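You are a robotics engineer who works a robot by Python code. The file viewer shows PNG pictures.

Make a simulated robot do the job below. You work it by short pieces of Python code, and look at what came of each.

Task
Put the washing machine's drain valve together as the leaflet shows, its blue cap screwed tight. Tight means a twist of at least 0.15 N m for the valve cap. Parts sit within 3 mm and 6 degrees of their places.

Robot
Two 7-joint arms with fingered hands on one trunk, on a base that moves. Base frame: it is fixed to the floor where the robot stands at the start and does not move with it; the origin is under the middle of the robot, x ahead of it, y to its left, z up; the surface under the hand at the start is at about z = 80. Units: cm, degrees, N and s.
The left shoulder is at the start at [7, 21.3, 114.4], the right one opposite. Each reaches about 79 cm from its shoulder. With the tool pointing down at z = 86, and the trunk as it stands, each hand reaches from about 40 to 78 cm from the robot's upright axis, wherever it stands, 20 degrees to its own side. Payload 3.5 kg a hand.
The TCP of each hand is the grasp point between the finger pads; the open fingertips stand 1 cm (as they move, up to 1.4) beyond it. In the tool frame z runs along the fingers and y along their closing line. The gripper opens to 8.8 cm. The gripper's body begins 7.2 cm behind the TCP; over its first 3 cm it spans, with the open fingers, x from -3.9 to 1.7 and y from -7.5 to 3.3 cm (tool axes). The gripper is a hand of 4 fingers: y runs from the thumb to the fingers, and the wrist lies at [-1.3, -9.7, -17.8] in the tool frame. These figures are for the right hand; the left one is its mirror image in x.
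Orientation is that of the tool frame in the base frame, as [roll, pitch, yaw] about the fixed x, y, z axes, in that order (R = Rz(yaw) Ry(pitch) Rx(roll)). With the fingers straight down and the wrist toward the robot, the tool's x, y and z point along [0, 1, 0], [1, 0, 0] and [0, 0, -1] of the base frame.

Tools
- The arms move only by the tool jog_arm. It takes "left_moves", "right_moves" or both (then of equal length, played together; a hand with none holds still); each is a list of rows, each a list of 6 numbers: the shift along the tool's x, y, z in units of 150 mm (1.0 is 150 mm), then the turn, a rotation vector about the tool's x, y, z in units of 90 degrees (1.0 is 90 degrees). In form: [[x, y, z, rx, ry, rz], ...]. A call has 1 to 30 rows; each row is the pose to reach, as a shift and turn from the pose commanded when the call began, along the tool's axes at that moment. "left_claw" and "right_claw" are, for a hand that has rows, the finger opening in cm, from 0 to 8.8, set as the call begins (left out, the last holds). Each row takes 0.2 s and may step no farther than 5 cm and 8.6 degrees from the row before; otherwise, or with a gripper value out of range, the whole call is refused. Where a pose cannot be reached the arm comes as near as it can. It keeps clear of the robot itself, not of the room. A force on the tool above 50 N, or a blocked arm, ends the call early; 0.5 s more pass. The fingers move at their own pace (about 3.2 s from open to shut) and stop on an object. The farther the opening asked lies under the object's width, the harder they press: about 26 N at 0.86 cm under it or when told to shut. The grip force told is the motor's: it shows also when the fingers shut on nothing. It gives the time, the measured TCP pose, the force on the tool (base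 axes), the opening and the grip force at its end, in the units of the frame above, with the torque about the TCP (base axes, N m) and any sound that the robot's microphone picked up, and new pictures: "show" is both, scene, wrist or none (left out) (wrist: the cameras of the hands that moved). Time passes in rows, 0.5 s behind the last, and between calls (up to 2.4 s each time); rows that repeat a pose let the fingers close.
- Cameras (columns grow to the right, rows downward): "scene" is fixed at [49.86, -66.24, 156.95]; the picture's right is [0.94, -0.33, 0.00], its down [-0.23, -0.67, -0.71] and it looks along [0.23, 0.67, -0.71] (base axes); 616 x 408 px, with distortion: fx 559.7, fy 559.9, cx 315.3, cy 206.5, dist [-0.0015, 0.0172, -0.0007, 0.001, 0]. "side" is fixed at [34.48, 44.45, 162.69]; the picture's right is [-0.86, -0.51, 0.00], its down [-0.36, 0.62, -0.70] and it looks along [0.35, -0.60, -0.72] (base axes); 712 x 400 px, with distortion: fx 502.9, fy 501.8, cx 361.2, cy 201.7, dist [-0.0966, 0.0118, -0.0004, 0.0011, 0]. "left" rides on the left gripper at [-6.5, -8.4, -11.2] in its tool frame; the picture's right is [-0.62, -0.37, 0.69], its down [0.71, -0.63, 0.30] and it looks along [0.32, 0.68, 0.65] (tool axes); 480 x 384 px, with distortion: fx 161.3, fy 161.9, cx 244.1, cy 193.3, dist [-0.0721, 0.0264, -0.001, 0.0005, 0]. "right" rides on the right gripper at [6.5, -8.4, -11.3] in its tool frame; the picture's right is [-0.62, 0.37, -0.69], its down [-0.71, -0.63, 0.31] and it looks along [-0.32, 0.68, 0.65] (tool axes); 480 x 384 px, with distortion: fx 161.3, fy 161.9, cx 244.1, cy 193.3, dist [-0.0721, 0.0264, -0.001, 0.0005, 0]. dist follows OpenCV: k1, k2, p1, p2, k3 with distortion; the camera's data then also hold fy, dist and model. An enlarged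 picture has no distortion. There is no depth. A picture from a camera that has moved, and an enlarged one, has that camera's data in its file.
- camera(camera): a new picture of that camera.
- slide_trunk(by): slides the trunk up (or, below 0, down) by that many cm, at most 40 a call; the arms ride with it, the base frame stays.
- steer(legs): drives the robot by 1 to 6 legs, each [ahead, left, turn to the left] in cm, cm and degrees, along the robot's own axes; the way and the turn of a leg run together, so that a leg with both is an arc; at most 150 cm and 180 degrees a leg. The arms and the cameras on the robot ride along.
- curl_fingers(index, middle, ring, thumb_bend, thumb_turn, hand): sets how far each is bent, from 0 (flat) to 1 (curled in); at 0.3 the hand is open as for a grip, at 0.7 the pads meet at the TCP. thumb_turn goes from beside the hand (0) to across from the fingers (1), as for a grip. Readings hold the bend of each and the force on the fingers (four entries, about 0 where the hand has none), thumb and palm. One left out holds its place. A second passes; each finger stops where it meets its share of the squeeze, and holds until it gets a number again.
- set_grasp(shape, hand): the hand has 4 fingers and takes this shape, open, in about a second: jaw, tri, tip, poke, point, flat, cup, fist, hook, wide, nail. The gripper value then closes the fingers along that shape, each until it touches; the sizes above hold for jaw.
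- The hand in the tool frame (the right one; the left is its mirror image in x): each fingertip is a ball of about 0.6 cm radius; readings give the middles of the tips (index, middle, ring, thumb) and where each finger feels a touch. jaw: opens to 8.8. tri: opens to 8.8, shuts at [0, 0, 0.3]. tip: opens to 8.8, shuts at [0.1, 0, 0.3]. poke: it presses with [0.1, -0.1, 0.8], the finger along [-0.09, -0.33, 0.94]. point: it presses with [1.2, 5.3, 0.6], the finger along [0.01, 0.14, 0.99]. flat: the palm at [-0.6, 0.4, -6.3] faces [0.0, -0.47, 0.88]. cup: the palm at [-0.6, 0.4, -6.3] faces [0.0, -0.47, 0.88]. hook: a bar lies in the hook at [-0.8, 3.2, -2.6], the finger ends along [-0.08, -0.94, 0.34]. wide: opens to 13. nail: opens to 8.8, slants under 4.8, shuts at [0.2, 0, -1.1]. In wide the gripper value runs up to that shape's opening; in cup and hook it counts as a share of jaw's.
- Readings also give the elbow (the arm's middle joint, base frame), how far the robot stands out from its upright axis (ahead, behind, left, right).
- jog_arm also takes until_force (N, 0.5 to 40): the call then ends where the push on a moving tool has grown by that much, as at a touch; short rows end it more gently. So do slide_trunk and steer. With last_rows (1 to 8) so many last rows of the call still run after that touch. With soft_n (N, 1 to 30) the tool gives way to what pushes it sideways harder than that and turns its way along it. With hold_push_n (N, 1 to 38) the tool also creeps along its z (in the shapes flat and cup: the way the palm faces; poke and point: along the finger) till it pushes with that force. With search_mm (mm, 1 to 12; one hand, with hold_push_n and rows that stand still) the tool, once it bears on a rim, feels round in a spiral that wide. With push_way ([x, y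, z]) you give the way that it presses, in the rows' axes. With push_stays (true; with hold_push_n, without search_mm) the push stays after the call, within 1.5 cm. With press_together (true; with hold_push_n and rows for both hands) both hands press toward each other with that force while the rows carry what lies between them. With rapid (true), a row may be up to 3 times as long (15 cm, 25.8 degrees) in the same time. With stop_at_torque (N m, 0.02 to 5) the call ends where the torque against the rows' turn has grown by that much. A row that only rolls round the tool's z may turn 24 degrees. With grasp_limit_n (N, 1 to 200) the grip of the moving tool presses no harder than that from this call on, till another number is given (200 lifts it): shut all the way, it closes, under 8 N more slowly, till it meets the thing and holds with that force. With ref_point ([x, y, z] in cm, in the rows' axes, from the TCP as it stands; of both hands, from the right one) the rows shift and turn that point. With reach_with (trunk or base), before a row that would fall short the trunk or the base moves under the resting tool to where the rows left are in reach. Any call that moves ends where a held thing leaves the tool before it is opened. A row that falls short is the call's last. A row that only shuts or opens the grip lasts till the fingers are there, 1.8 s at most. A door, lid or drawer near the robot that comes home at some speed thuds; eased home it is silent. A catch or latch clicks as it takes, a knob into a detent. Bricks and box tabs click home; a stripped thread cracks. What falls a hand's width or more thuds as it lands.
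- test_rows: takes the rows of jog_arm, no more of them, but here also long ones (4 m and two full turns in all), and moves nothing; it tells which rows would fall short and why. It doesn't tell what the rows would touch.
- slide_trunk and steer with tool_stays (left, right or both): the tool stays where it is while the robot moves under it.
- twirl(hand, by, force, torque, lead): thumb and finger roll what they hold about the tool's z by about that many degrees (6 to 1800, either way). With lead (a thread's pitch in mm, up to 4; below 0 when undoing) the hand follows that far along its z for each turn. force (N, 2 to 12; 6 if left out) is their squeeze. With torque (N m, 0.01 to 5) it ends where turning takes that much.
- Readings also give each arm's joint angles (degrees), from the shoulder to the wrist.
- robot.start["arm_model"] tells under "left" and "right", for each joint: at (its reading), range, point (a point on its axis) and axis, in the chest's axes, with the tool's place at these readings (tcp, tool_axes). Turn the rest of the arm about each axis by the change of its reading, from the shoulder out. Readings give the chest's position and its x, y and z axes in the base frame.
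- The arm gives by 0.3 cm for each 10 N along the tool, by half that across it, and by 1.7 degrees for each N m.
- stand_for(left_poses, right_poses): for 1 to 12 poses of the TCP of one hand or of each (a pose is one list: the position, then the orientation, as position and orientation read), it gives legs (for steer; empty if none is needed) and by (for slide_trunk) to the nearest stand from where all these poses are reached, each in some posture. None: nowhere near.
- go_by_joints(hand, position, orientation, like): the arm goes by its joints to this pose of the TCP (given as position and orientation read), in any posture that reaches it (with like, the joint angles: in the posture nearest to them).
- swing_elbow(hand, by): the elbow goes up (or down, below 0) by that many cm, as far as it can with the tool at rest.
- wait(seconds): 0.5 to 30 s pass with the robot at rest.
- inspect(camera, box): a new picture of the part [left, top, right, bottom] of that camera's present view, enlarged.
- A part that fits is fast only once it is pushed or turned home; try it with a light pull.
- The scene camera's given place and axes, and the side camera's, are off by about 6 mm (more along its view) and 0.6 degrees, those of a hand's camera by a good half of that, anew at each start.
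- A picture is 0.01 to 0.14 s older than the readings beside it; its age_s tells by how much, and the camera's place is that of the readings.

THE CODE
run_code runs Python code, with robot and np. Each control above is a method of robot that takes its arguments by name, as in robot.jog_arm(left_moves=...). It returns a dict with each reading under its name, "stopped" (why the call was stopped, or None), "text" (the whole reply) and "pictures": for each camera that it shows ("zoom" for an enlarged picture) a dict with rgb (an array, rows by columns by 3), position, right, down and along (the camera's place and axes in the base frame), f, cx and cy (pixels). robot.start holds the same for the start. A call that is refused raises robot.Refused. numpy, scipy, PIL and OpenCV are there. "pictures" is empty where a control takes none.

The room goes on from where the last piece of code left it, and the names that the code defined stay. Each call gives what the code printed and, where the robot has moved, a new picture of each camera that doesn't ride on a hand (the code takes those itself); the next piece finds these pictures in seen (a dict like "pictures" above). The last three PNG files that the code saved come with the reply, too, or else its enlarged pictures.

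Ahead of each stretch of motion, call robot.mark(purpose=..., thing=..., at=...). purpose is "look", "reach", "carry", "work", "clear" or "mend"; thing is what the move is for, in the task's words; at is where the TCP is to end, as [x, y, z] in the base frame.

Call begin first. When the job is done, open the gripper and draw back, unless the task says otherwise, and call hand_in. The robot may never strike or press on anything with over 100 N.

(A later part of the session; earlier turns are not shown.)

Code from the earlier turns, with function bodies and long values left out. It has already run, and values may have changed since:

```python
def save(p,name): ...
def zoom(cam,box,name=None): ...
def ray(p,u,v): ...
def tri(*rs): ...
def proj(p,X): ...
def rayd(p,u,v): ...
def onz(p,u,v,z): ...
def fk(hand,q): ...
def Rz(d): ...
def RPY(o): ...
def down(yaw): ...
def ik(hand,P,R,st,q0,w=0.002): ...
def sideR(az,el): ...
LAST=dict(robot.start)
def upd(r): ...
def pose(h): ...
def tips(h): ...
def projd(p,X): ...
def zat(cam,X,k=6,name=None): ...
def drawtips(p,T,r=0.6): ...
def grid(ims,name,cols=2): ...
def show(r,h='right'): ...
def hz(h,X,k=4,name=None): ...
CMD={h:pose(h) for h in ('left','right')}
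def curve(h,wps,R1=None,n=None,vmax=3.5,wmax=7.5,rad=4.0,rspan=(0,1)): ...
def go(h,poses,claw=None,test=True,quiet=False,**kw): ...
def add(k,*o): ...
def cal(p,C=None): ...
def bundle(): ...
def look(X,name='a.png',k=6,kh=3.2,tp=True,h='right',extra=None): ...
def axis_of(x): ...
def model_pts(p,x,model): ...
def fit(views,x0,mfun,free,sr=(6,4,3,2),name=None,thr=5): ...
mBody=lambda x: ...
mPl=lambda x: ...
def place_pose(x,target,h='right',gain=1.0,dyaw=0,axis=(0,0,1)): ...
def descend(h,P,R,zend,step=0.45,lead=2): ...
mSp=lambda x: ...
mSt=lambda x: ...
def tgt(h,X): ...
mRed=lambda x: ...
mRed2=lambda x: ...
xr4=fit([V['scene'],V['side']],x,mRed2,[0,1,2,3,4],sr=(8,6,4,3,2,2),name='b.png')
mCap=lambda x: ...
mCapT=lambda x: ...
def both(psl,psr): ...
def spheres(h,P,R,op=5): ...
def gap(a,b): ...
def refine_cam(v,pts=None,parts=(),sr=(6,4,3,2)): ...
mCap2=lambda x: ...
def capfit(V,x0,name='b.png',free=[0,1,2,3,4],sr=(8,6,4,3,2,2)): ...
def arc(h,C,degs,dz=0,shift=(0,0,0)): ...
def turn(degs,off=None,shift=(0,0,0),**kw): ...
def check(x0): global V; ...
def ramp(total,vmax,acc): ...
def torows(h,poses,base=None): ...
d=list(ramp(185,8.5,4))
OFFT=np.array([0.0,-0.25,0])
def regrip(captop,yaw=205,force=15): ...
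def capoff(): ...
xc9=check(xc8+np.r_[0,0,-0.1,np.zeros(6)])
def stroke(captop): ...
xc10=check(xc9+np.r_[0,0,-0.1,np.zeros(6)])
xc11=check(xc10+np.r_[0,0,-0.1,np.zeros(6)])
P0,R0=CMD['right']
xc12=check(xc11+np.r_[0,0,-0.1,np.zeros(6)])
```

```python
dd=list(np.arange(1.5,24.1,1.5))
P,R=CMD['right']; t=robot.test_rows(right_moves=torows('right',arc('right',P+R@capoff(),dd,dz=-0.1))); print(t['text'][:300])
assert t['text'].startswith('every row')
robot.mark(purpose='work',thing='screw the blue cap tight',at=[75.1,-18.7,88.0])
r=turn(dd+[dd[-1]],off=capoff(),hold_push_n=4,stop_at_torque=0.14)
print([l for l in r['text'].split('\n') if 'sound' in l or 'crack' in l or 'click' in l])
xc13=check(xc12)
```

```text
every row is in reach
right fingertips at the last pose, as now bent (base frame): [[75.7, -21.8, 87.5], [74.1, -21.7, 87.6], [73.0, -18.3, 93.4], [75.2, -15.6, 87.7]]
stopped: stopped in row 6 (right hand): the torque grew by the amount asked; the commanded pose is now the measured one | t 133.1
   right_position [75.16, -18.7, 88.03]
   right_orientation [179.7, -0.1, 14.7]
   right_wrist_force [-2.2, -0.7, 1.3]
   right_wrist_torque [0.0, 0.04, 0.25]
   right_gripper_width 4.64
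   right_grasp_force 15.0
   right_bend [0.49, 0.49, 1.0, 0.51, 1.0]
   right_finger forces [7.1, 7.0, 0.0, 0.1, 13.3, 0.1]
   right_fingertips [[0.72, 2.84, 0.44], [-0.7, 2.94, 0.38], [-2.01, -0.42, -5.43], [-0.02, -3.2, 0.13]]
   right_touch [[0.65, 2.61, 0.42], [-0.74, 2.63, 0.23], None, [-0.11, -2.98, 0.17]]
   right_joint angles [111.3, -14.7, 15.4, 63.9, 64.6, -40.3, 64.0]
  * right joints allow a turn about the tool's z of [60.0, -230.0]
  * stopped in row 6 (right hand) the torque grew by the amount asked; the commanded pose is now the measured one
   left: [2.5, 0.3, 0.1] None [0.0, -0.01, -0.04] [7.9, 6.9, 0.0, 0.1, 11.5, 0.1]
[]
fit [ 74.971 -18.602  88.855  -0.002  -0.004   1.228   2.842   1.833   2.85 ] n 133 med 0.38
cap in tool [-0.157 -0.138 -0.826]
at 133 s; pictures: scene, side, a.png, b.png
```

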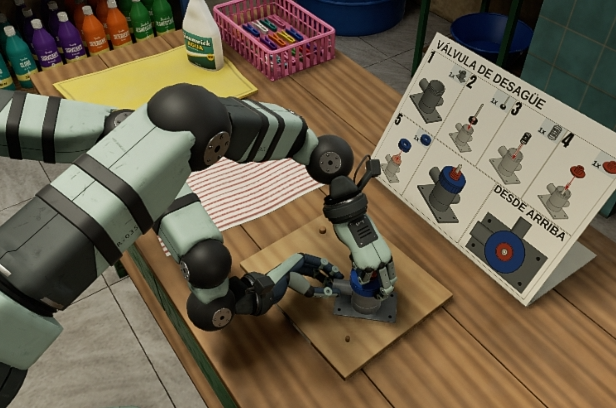

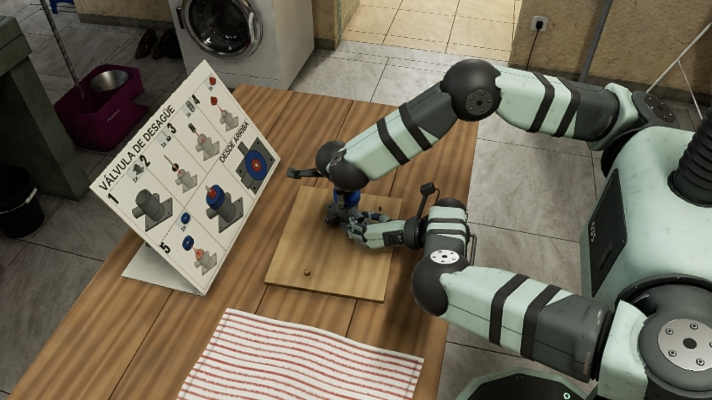

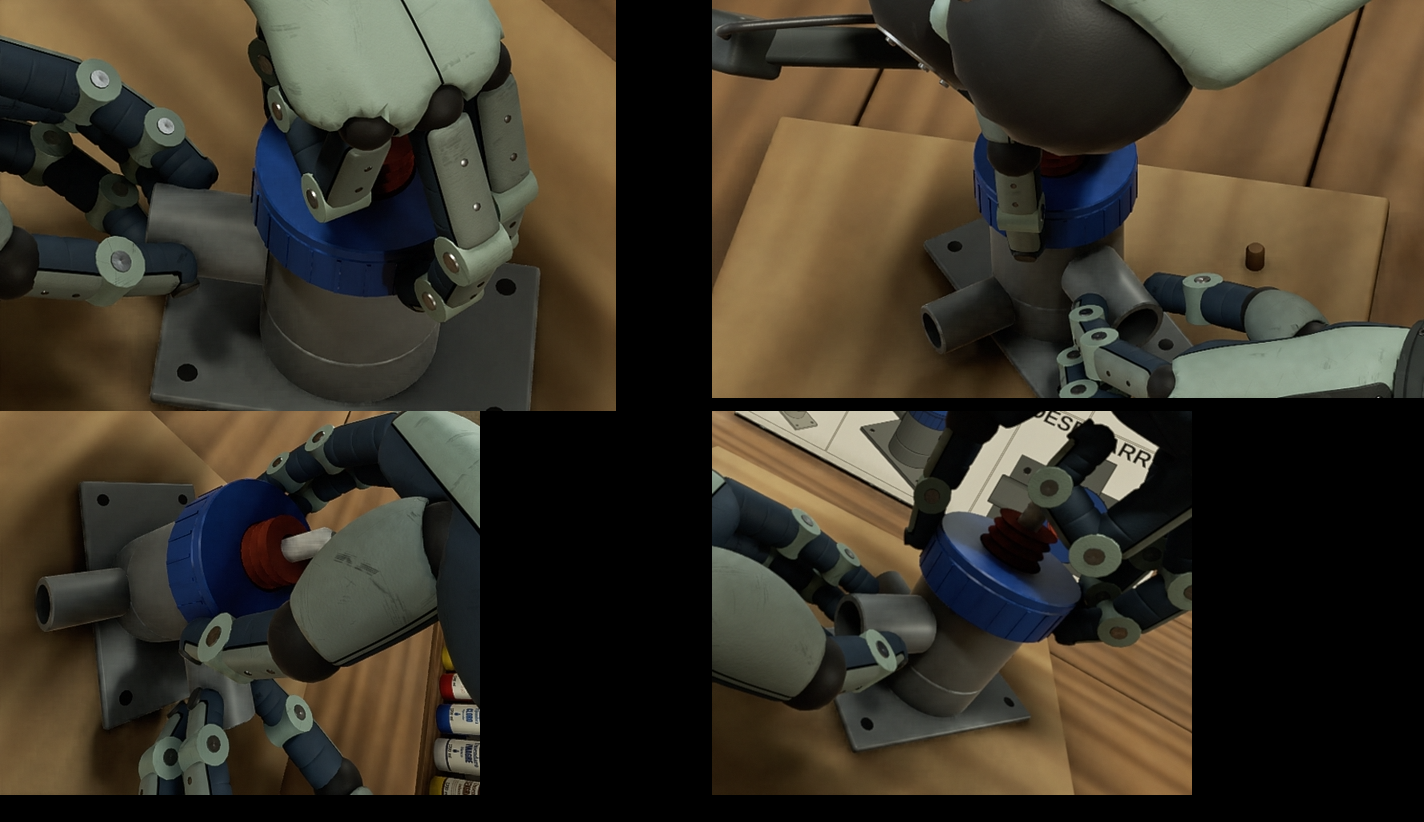

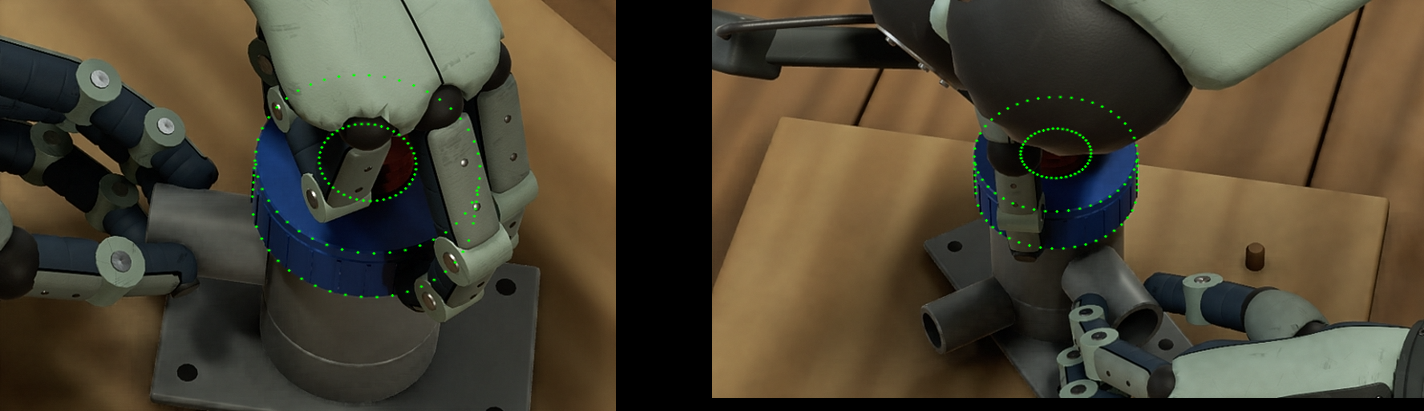

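```python
Pr0,Rr0=CMD['right']; Pl0,Rl0=CMD['left']
N=18
psr=[(Pr0,Rr0)]+curve('right',[Pr0+[0,0,10],[68,-27,106]],down(90),rspan=(0.15,1.0),rad=4,n=N)
psl=[(Pl0,Rl0)]+curve('left',[Pl0-Rl0[:,2]*8.5,[62,2,96]],rad=4,n=N)
t=robot.test_rows(**both(psl,psr)); print(t['text'])
print([gap(spheres('left',*a,4.5),spheres('right',*b,7.2))[0] for a,b in zip(psl,psr)])
assert t['text'].startswith('every row')
robot.mark(purpose='clear',thing='assembled drain valve',at=[68,-27,106])
r=robot.jog_arm(**both(psl,psr),left_claw=4.2,right_claw=7.3); show(r,'right'); show(r,'left')
CMD['left']=psl[-1]; CMD['right']=psr[-1]
V=look([75,-18.6,86.5],k=6,kh=4,h='left',extra=3.5,tp=False)
xf=capfit(V,xc13)
x=xr4.copy(); x[:2]=xf[:2]; xrf=fit([V['scene'],V['side']],x,lambda x:[('c',0,x[6],'all')],[0,1,2],sr=(5,3,2))
xsf=fit([V['scene'],V['side']],[*xf[:2],91.8,0,0],lambda x:[('l',-0.5,-1.5,0.405,20)],[0,1],sr=(5,3,2))
```

```text
every row is in reach
left fingertips at the last pose, as now bent (base frame): [[63.1, 3.0, 96.5], [62.7, 3.4, 95.2], [61.7, 3.1, 94.0], [61.6, 0.7, 96.1]]
right fingertips at the last pose, as now bent (base frame): [[70.8, -26.5, 105.5], [70.8, -27.9, 105.6], [67.5, -29.2, 111.4], [64.6, -27.1, 105.7]]
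[1.3, 1.5, 2.2, 3.3, 4.7, 6.2, 7.9, 9.5, 11.3, 12.1, 13.3, 15.2, 15.1, 15.1, 15.8, 16.8, 17.8, 18.6, 18.9]
stopped: None | t 139.3
   right_position [67.91, -27.09, 106.06]
   right_orientation [179.9, 0.1, 89.6]
   right_wrist_force [-0.5, -0.7, 0.3]
   right_wrist_torque [-0.01, -0.01, 0.01]
   right_gripper_width 7.23
   right_grasp_force 0.1
   right_bend [0.37, 0.37, 0.95, 0.38, 0.99]
   right_finger forces [0.0, 0.0, 0.0, 0.0, 0.0, 0.0]
   right_fingertips [[0.8, 4.19, 0.41], [-0.68, 4.27, 0.31], [-2.15, -0.57, -4.69], [0.0, -4.32, 0.17]]
   right_joint angles [168.1, 21.0, 13.5, 125.0, 33.6, -5.7, 1.8]
  * left joints allow a turn about the tool's z of [50.0, -80.0]
  * right joints allow a turn about the tool's z of [120.0, -240.0]
stopped: None | t 139.3
   left_position [62.09, 2.15, 96.18]
   left_orientation [179.2, 69.6, 153.3]
   left_wrist_force [-1.4, 0.2, -0.6]
   left_wrist_torque [-0.02, 0.03, 0.01]
   left_gripper_width 4.05
   left_grasp_force 0.0
   left_bend [0.51, 0.51, 0.51, 0.52, 1.0]
   left_finger forces [0.0, 0.0, 0.0, 0.1, 0.0, 0.0]
   left_fingertips [[-0.41, 2.72, 0.45], [1.0, 2.69, 0.37], [2.3, 2.7, 0.02], [-0.01, -2.67, 0.3]]
   left_joint angles [56.4, 30.0, 109.5, 128.9, 66.8, 97.2, 36.1]
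  * left joints allow a turn about the tool's z of [50.0, -80.0]
  * right joints allow a turn about the tool's z of [120.0, -240.0]
fit [ 74.985 -18.585  88.836   0.006   0.003   1.228   2.842   1.833   2.85 ] n 208 med 0.47
fit [ 75.045 -18.537  90.095   0.005  -0.003   0.466   1.134   1.624   2.374] n 80 med 0.13
fit [ 74.992 -18.529  91.8     0.      0.   ] n 80 med 0.01
at 139 s; pictures: scene, side, a.png, b.png
```

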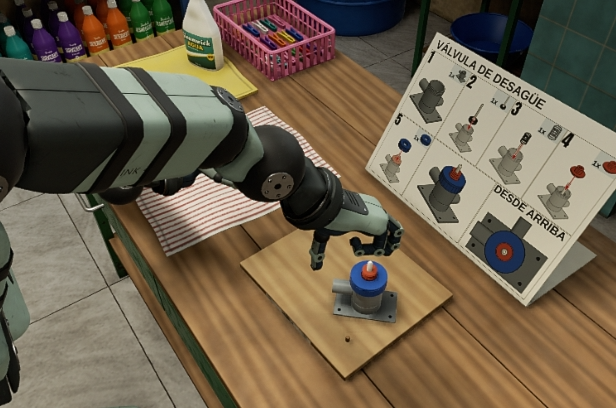

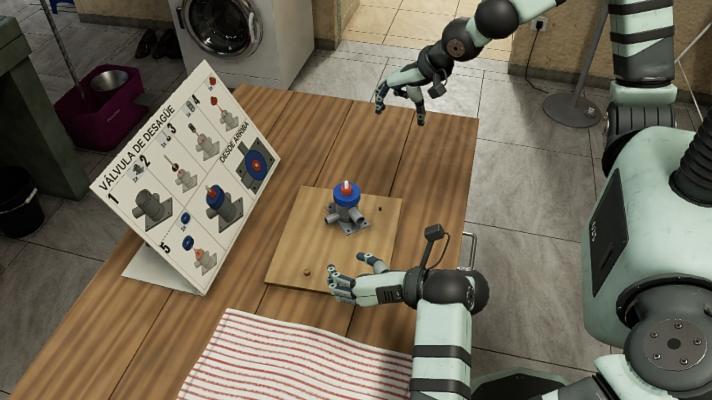

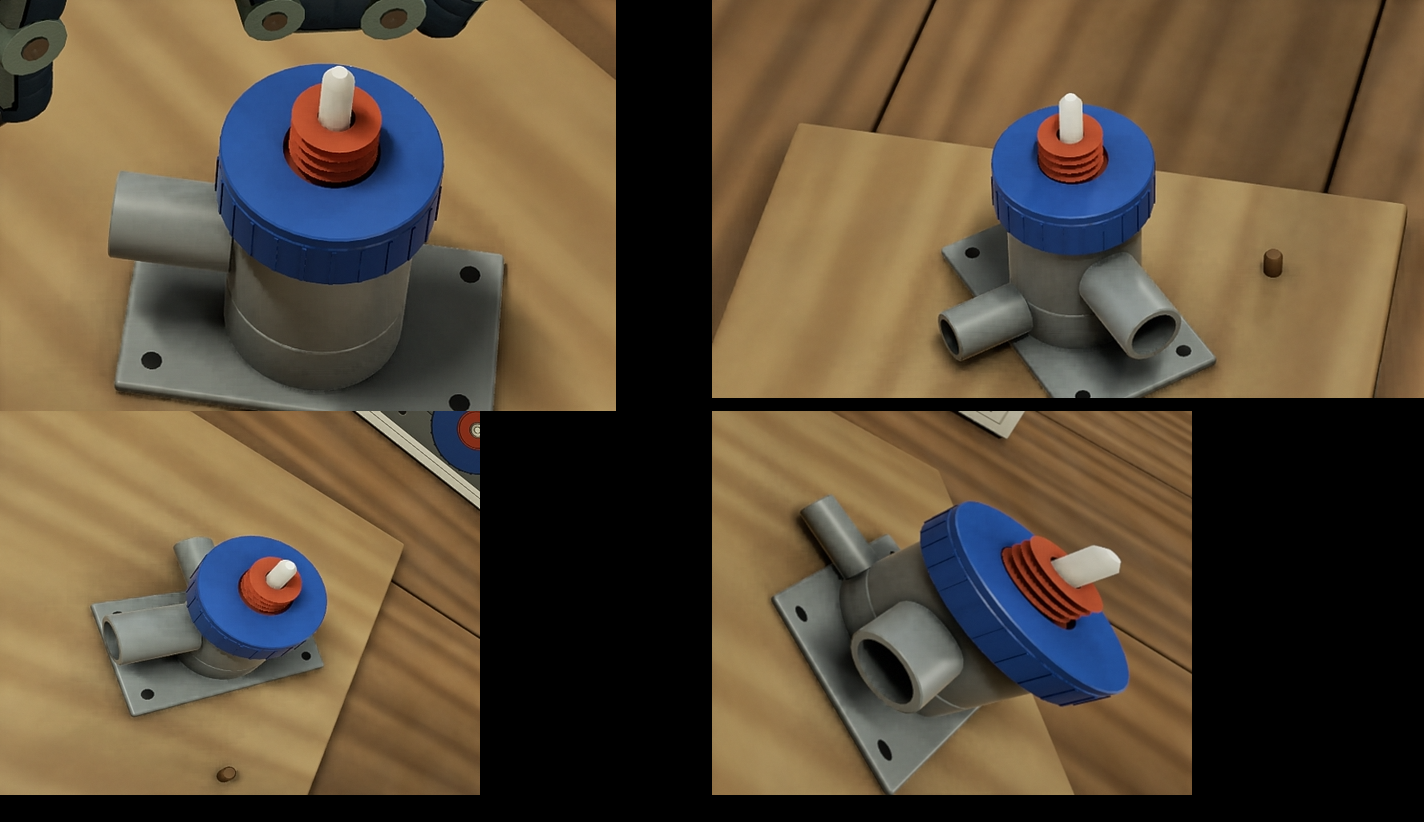

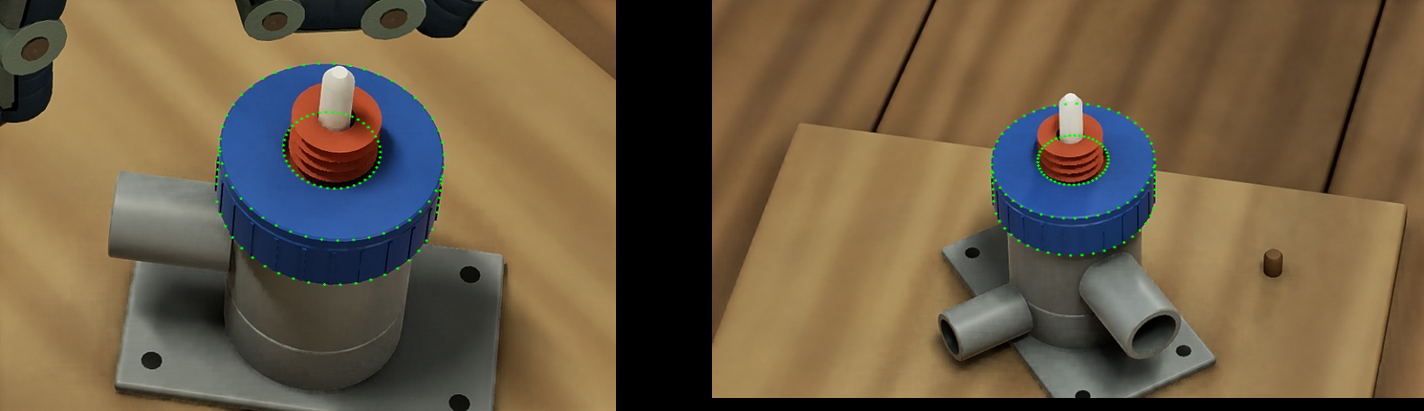

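Request:
hand_in()

```text
Handed in.
```

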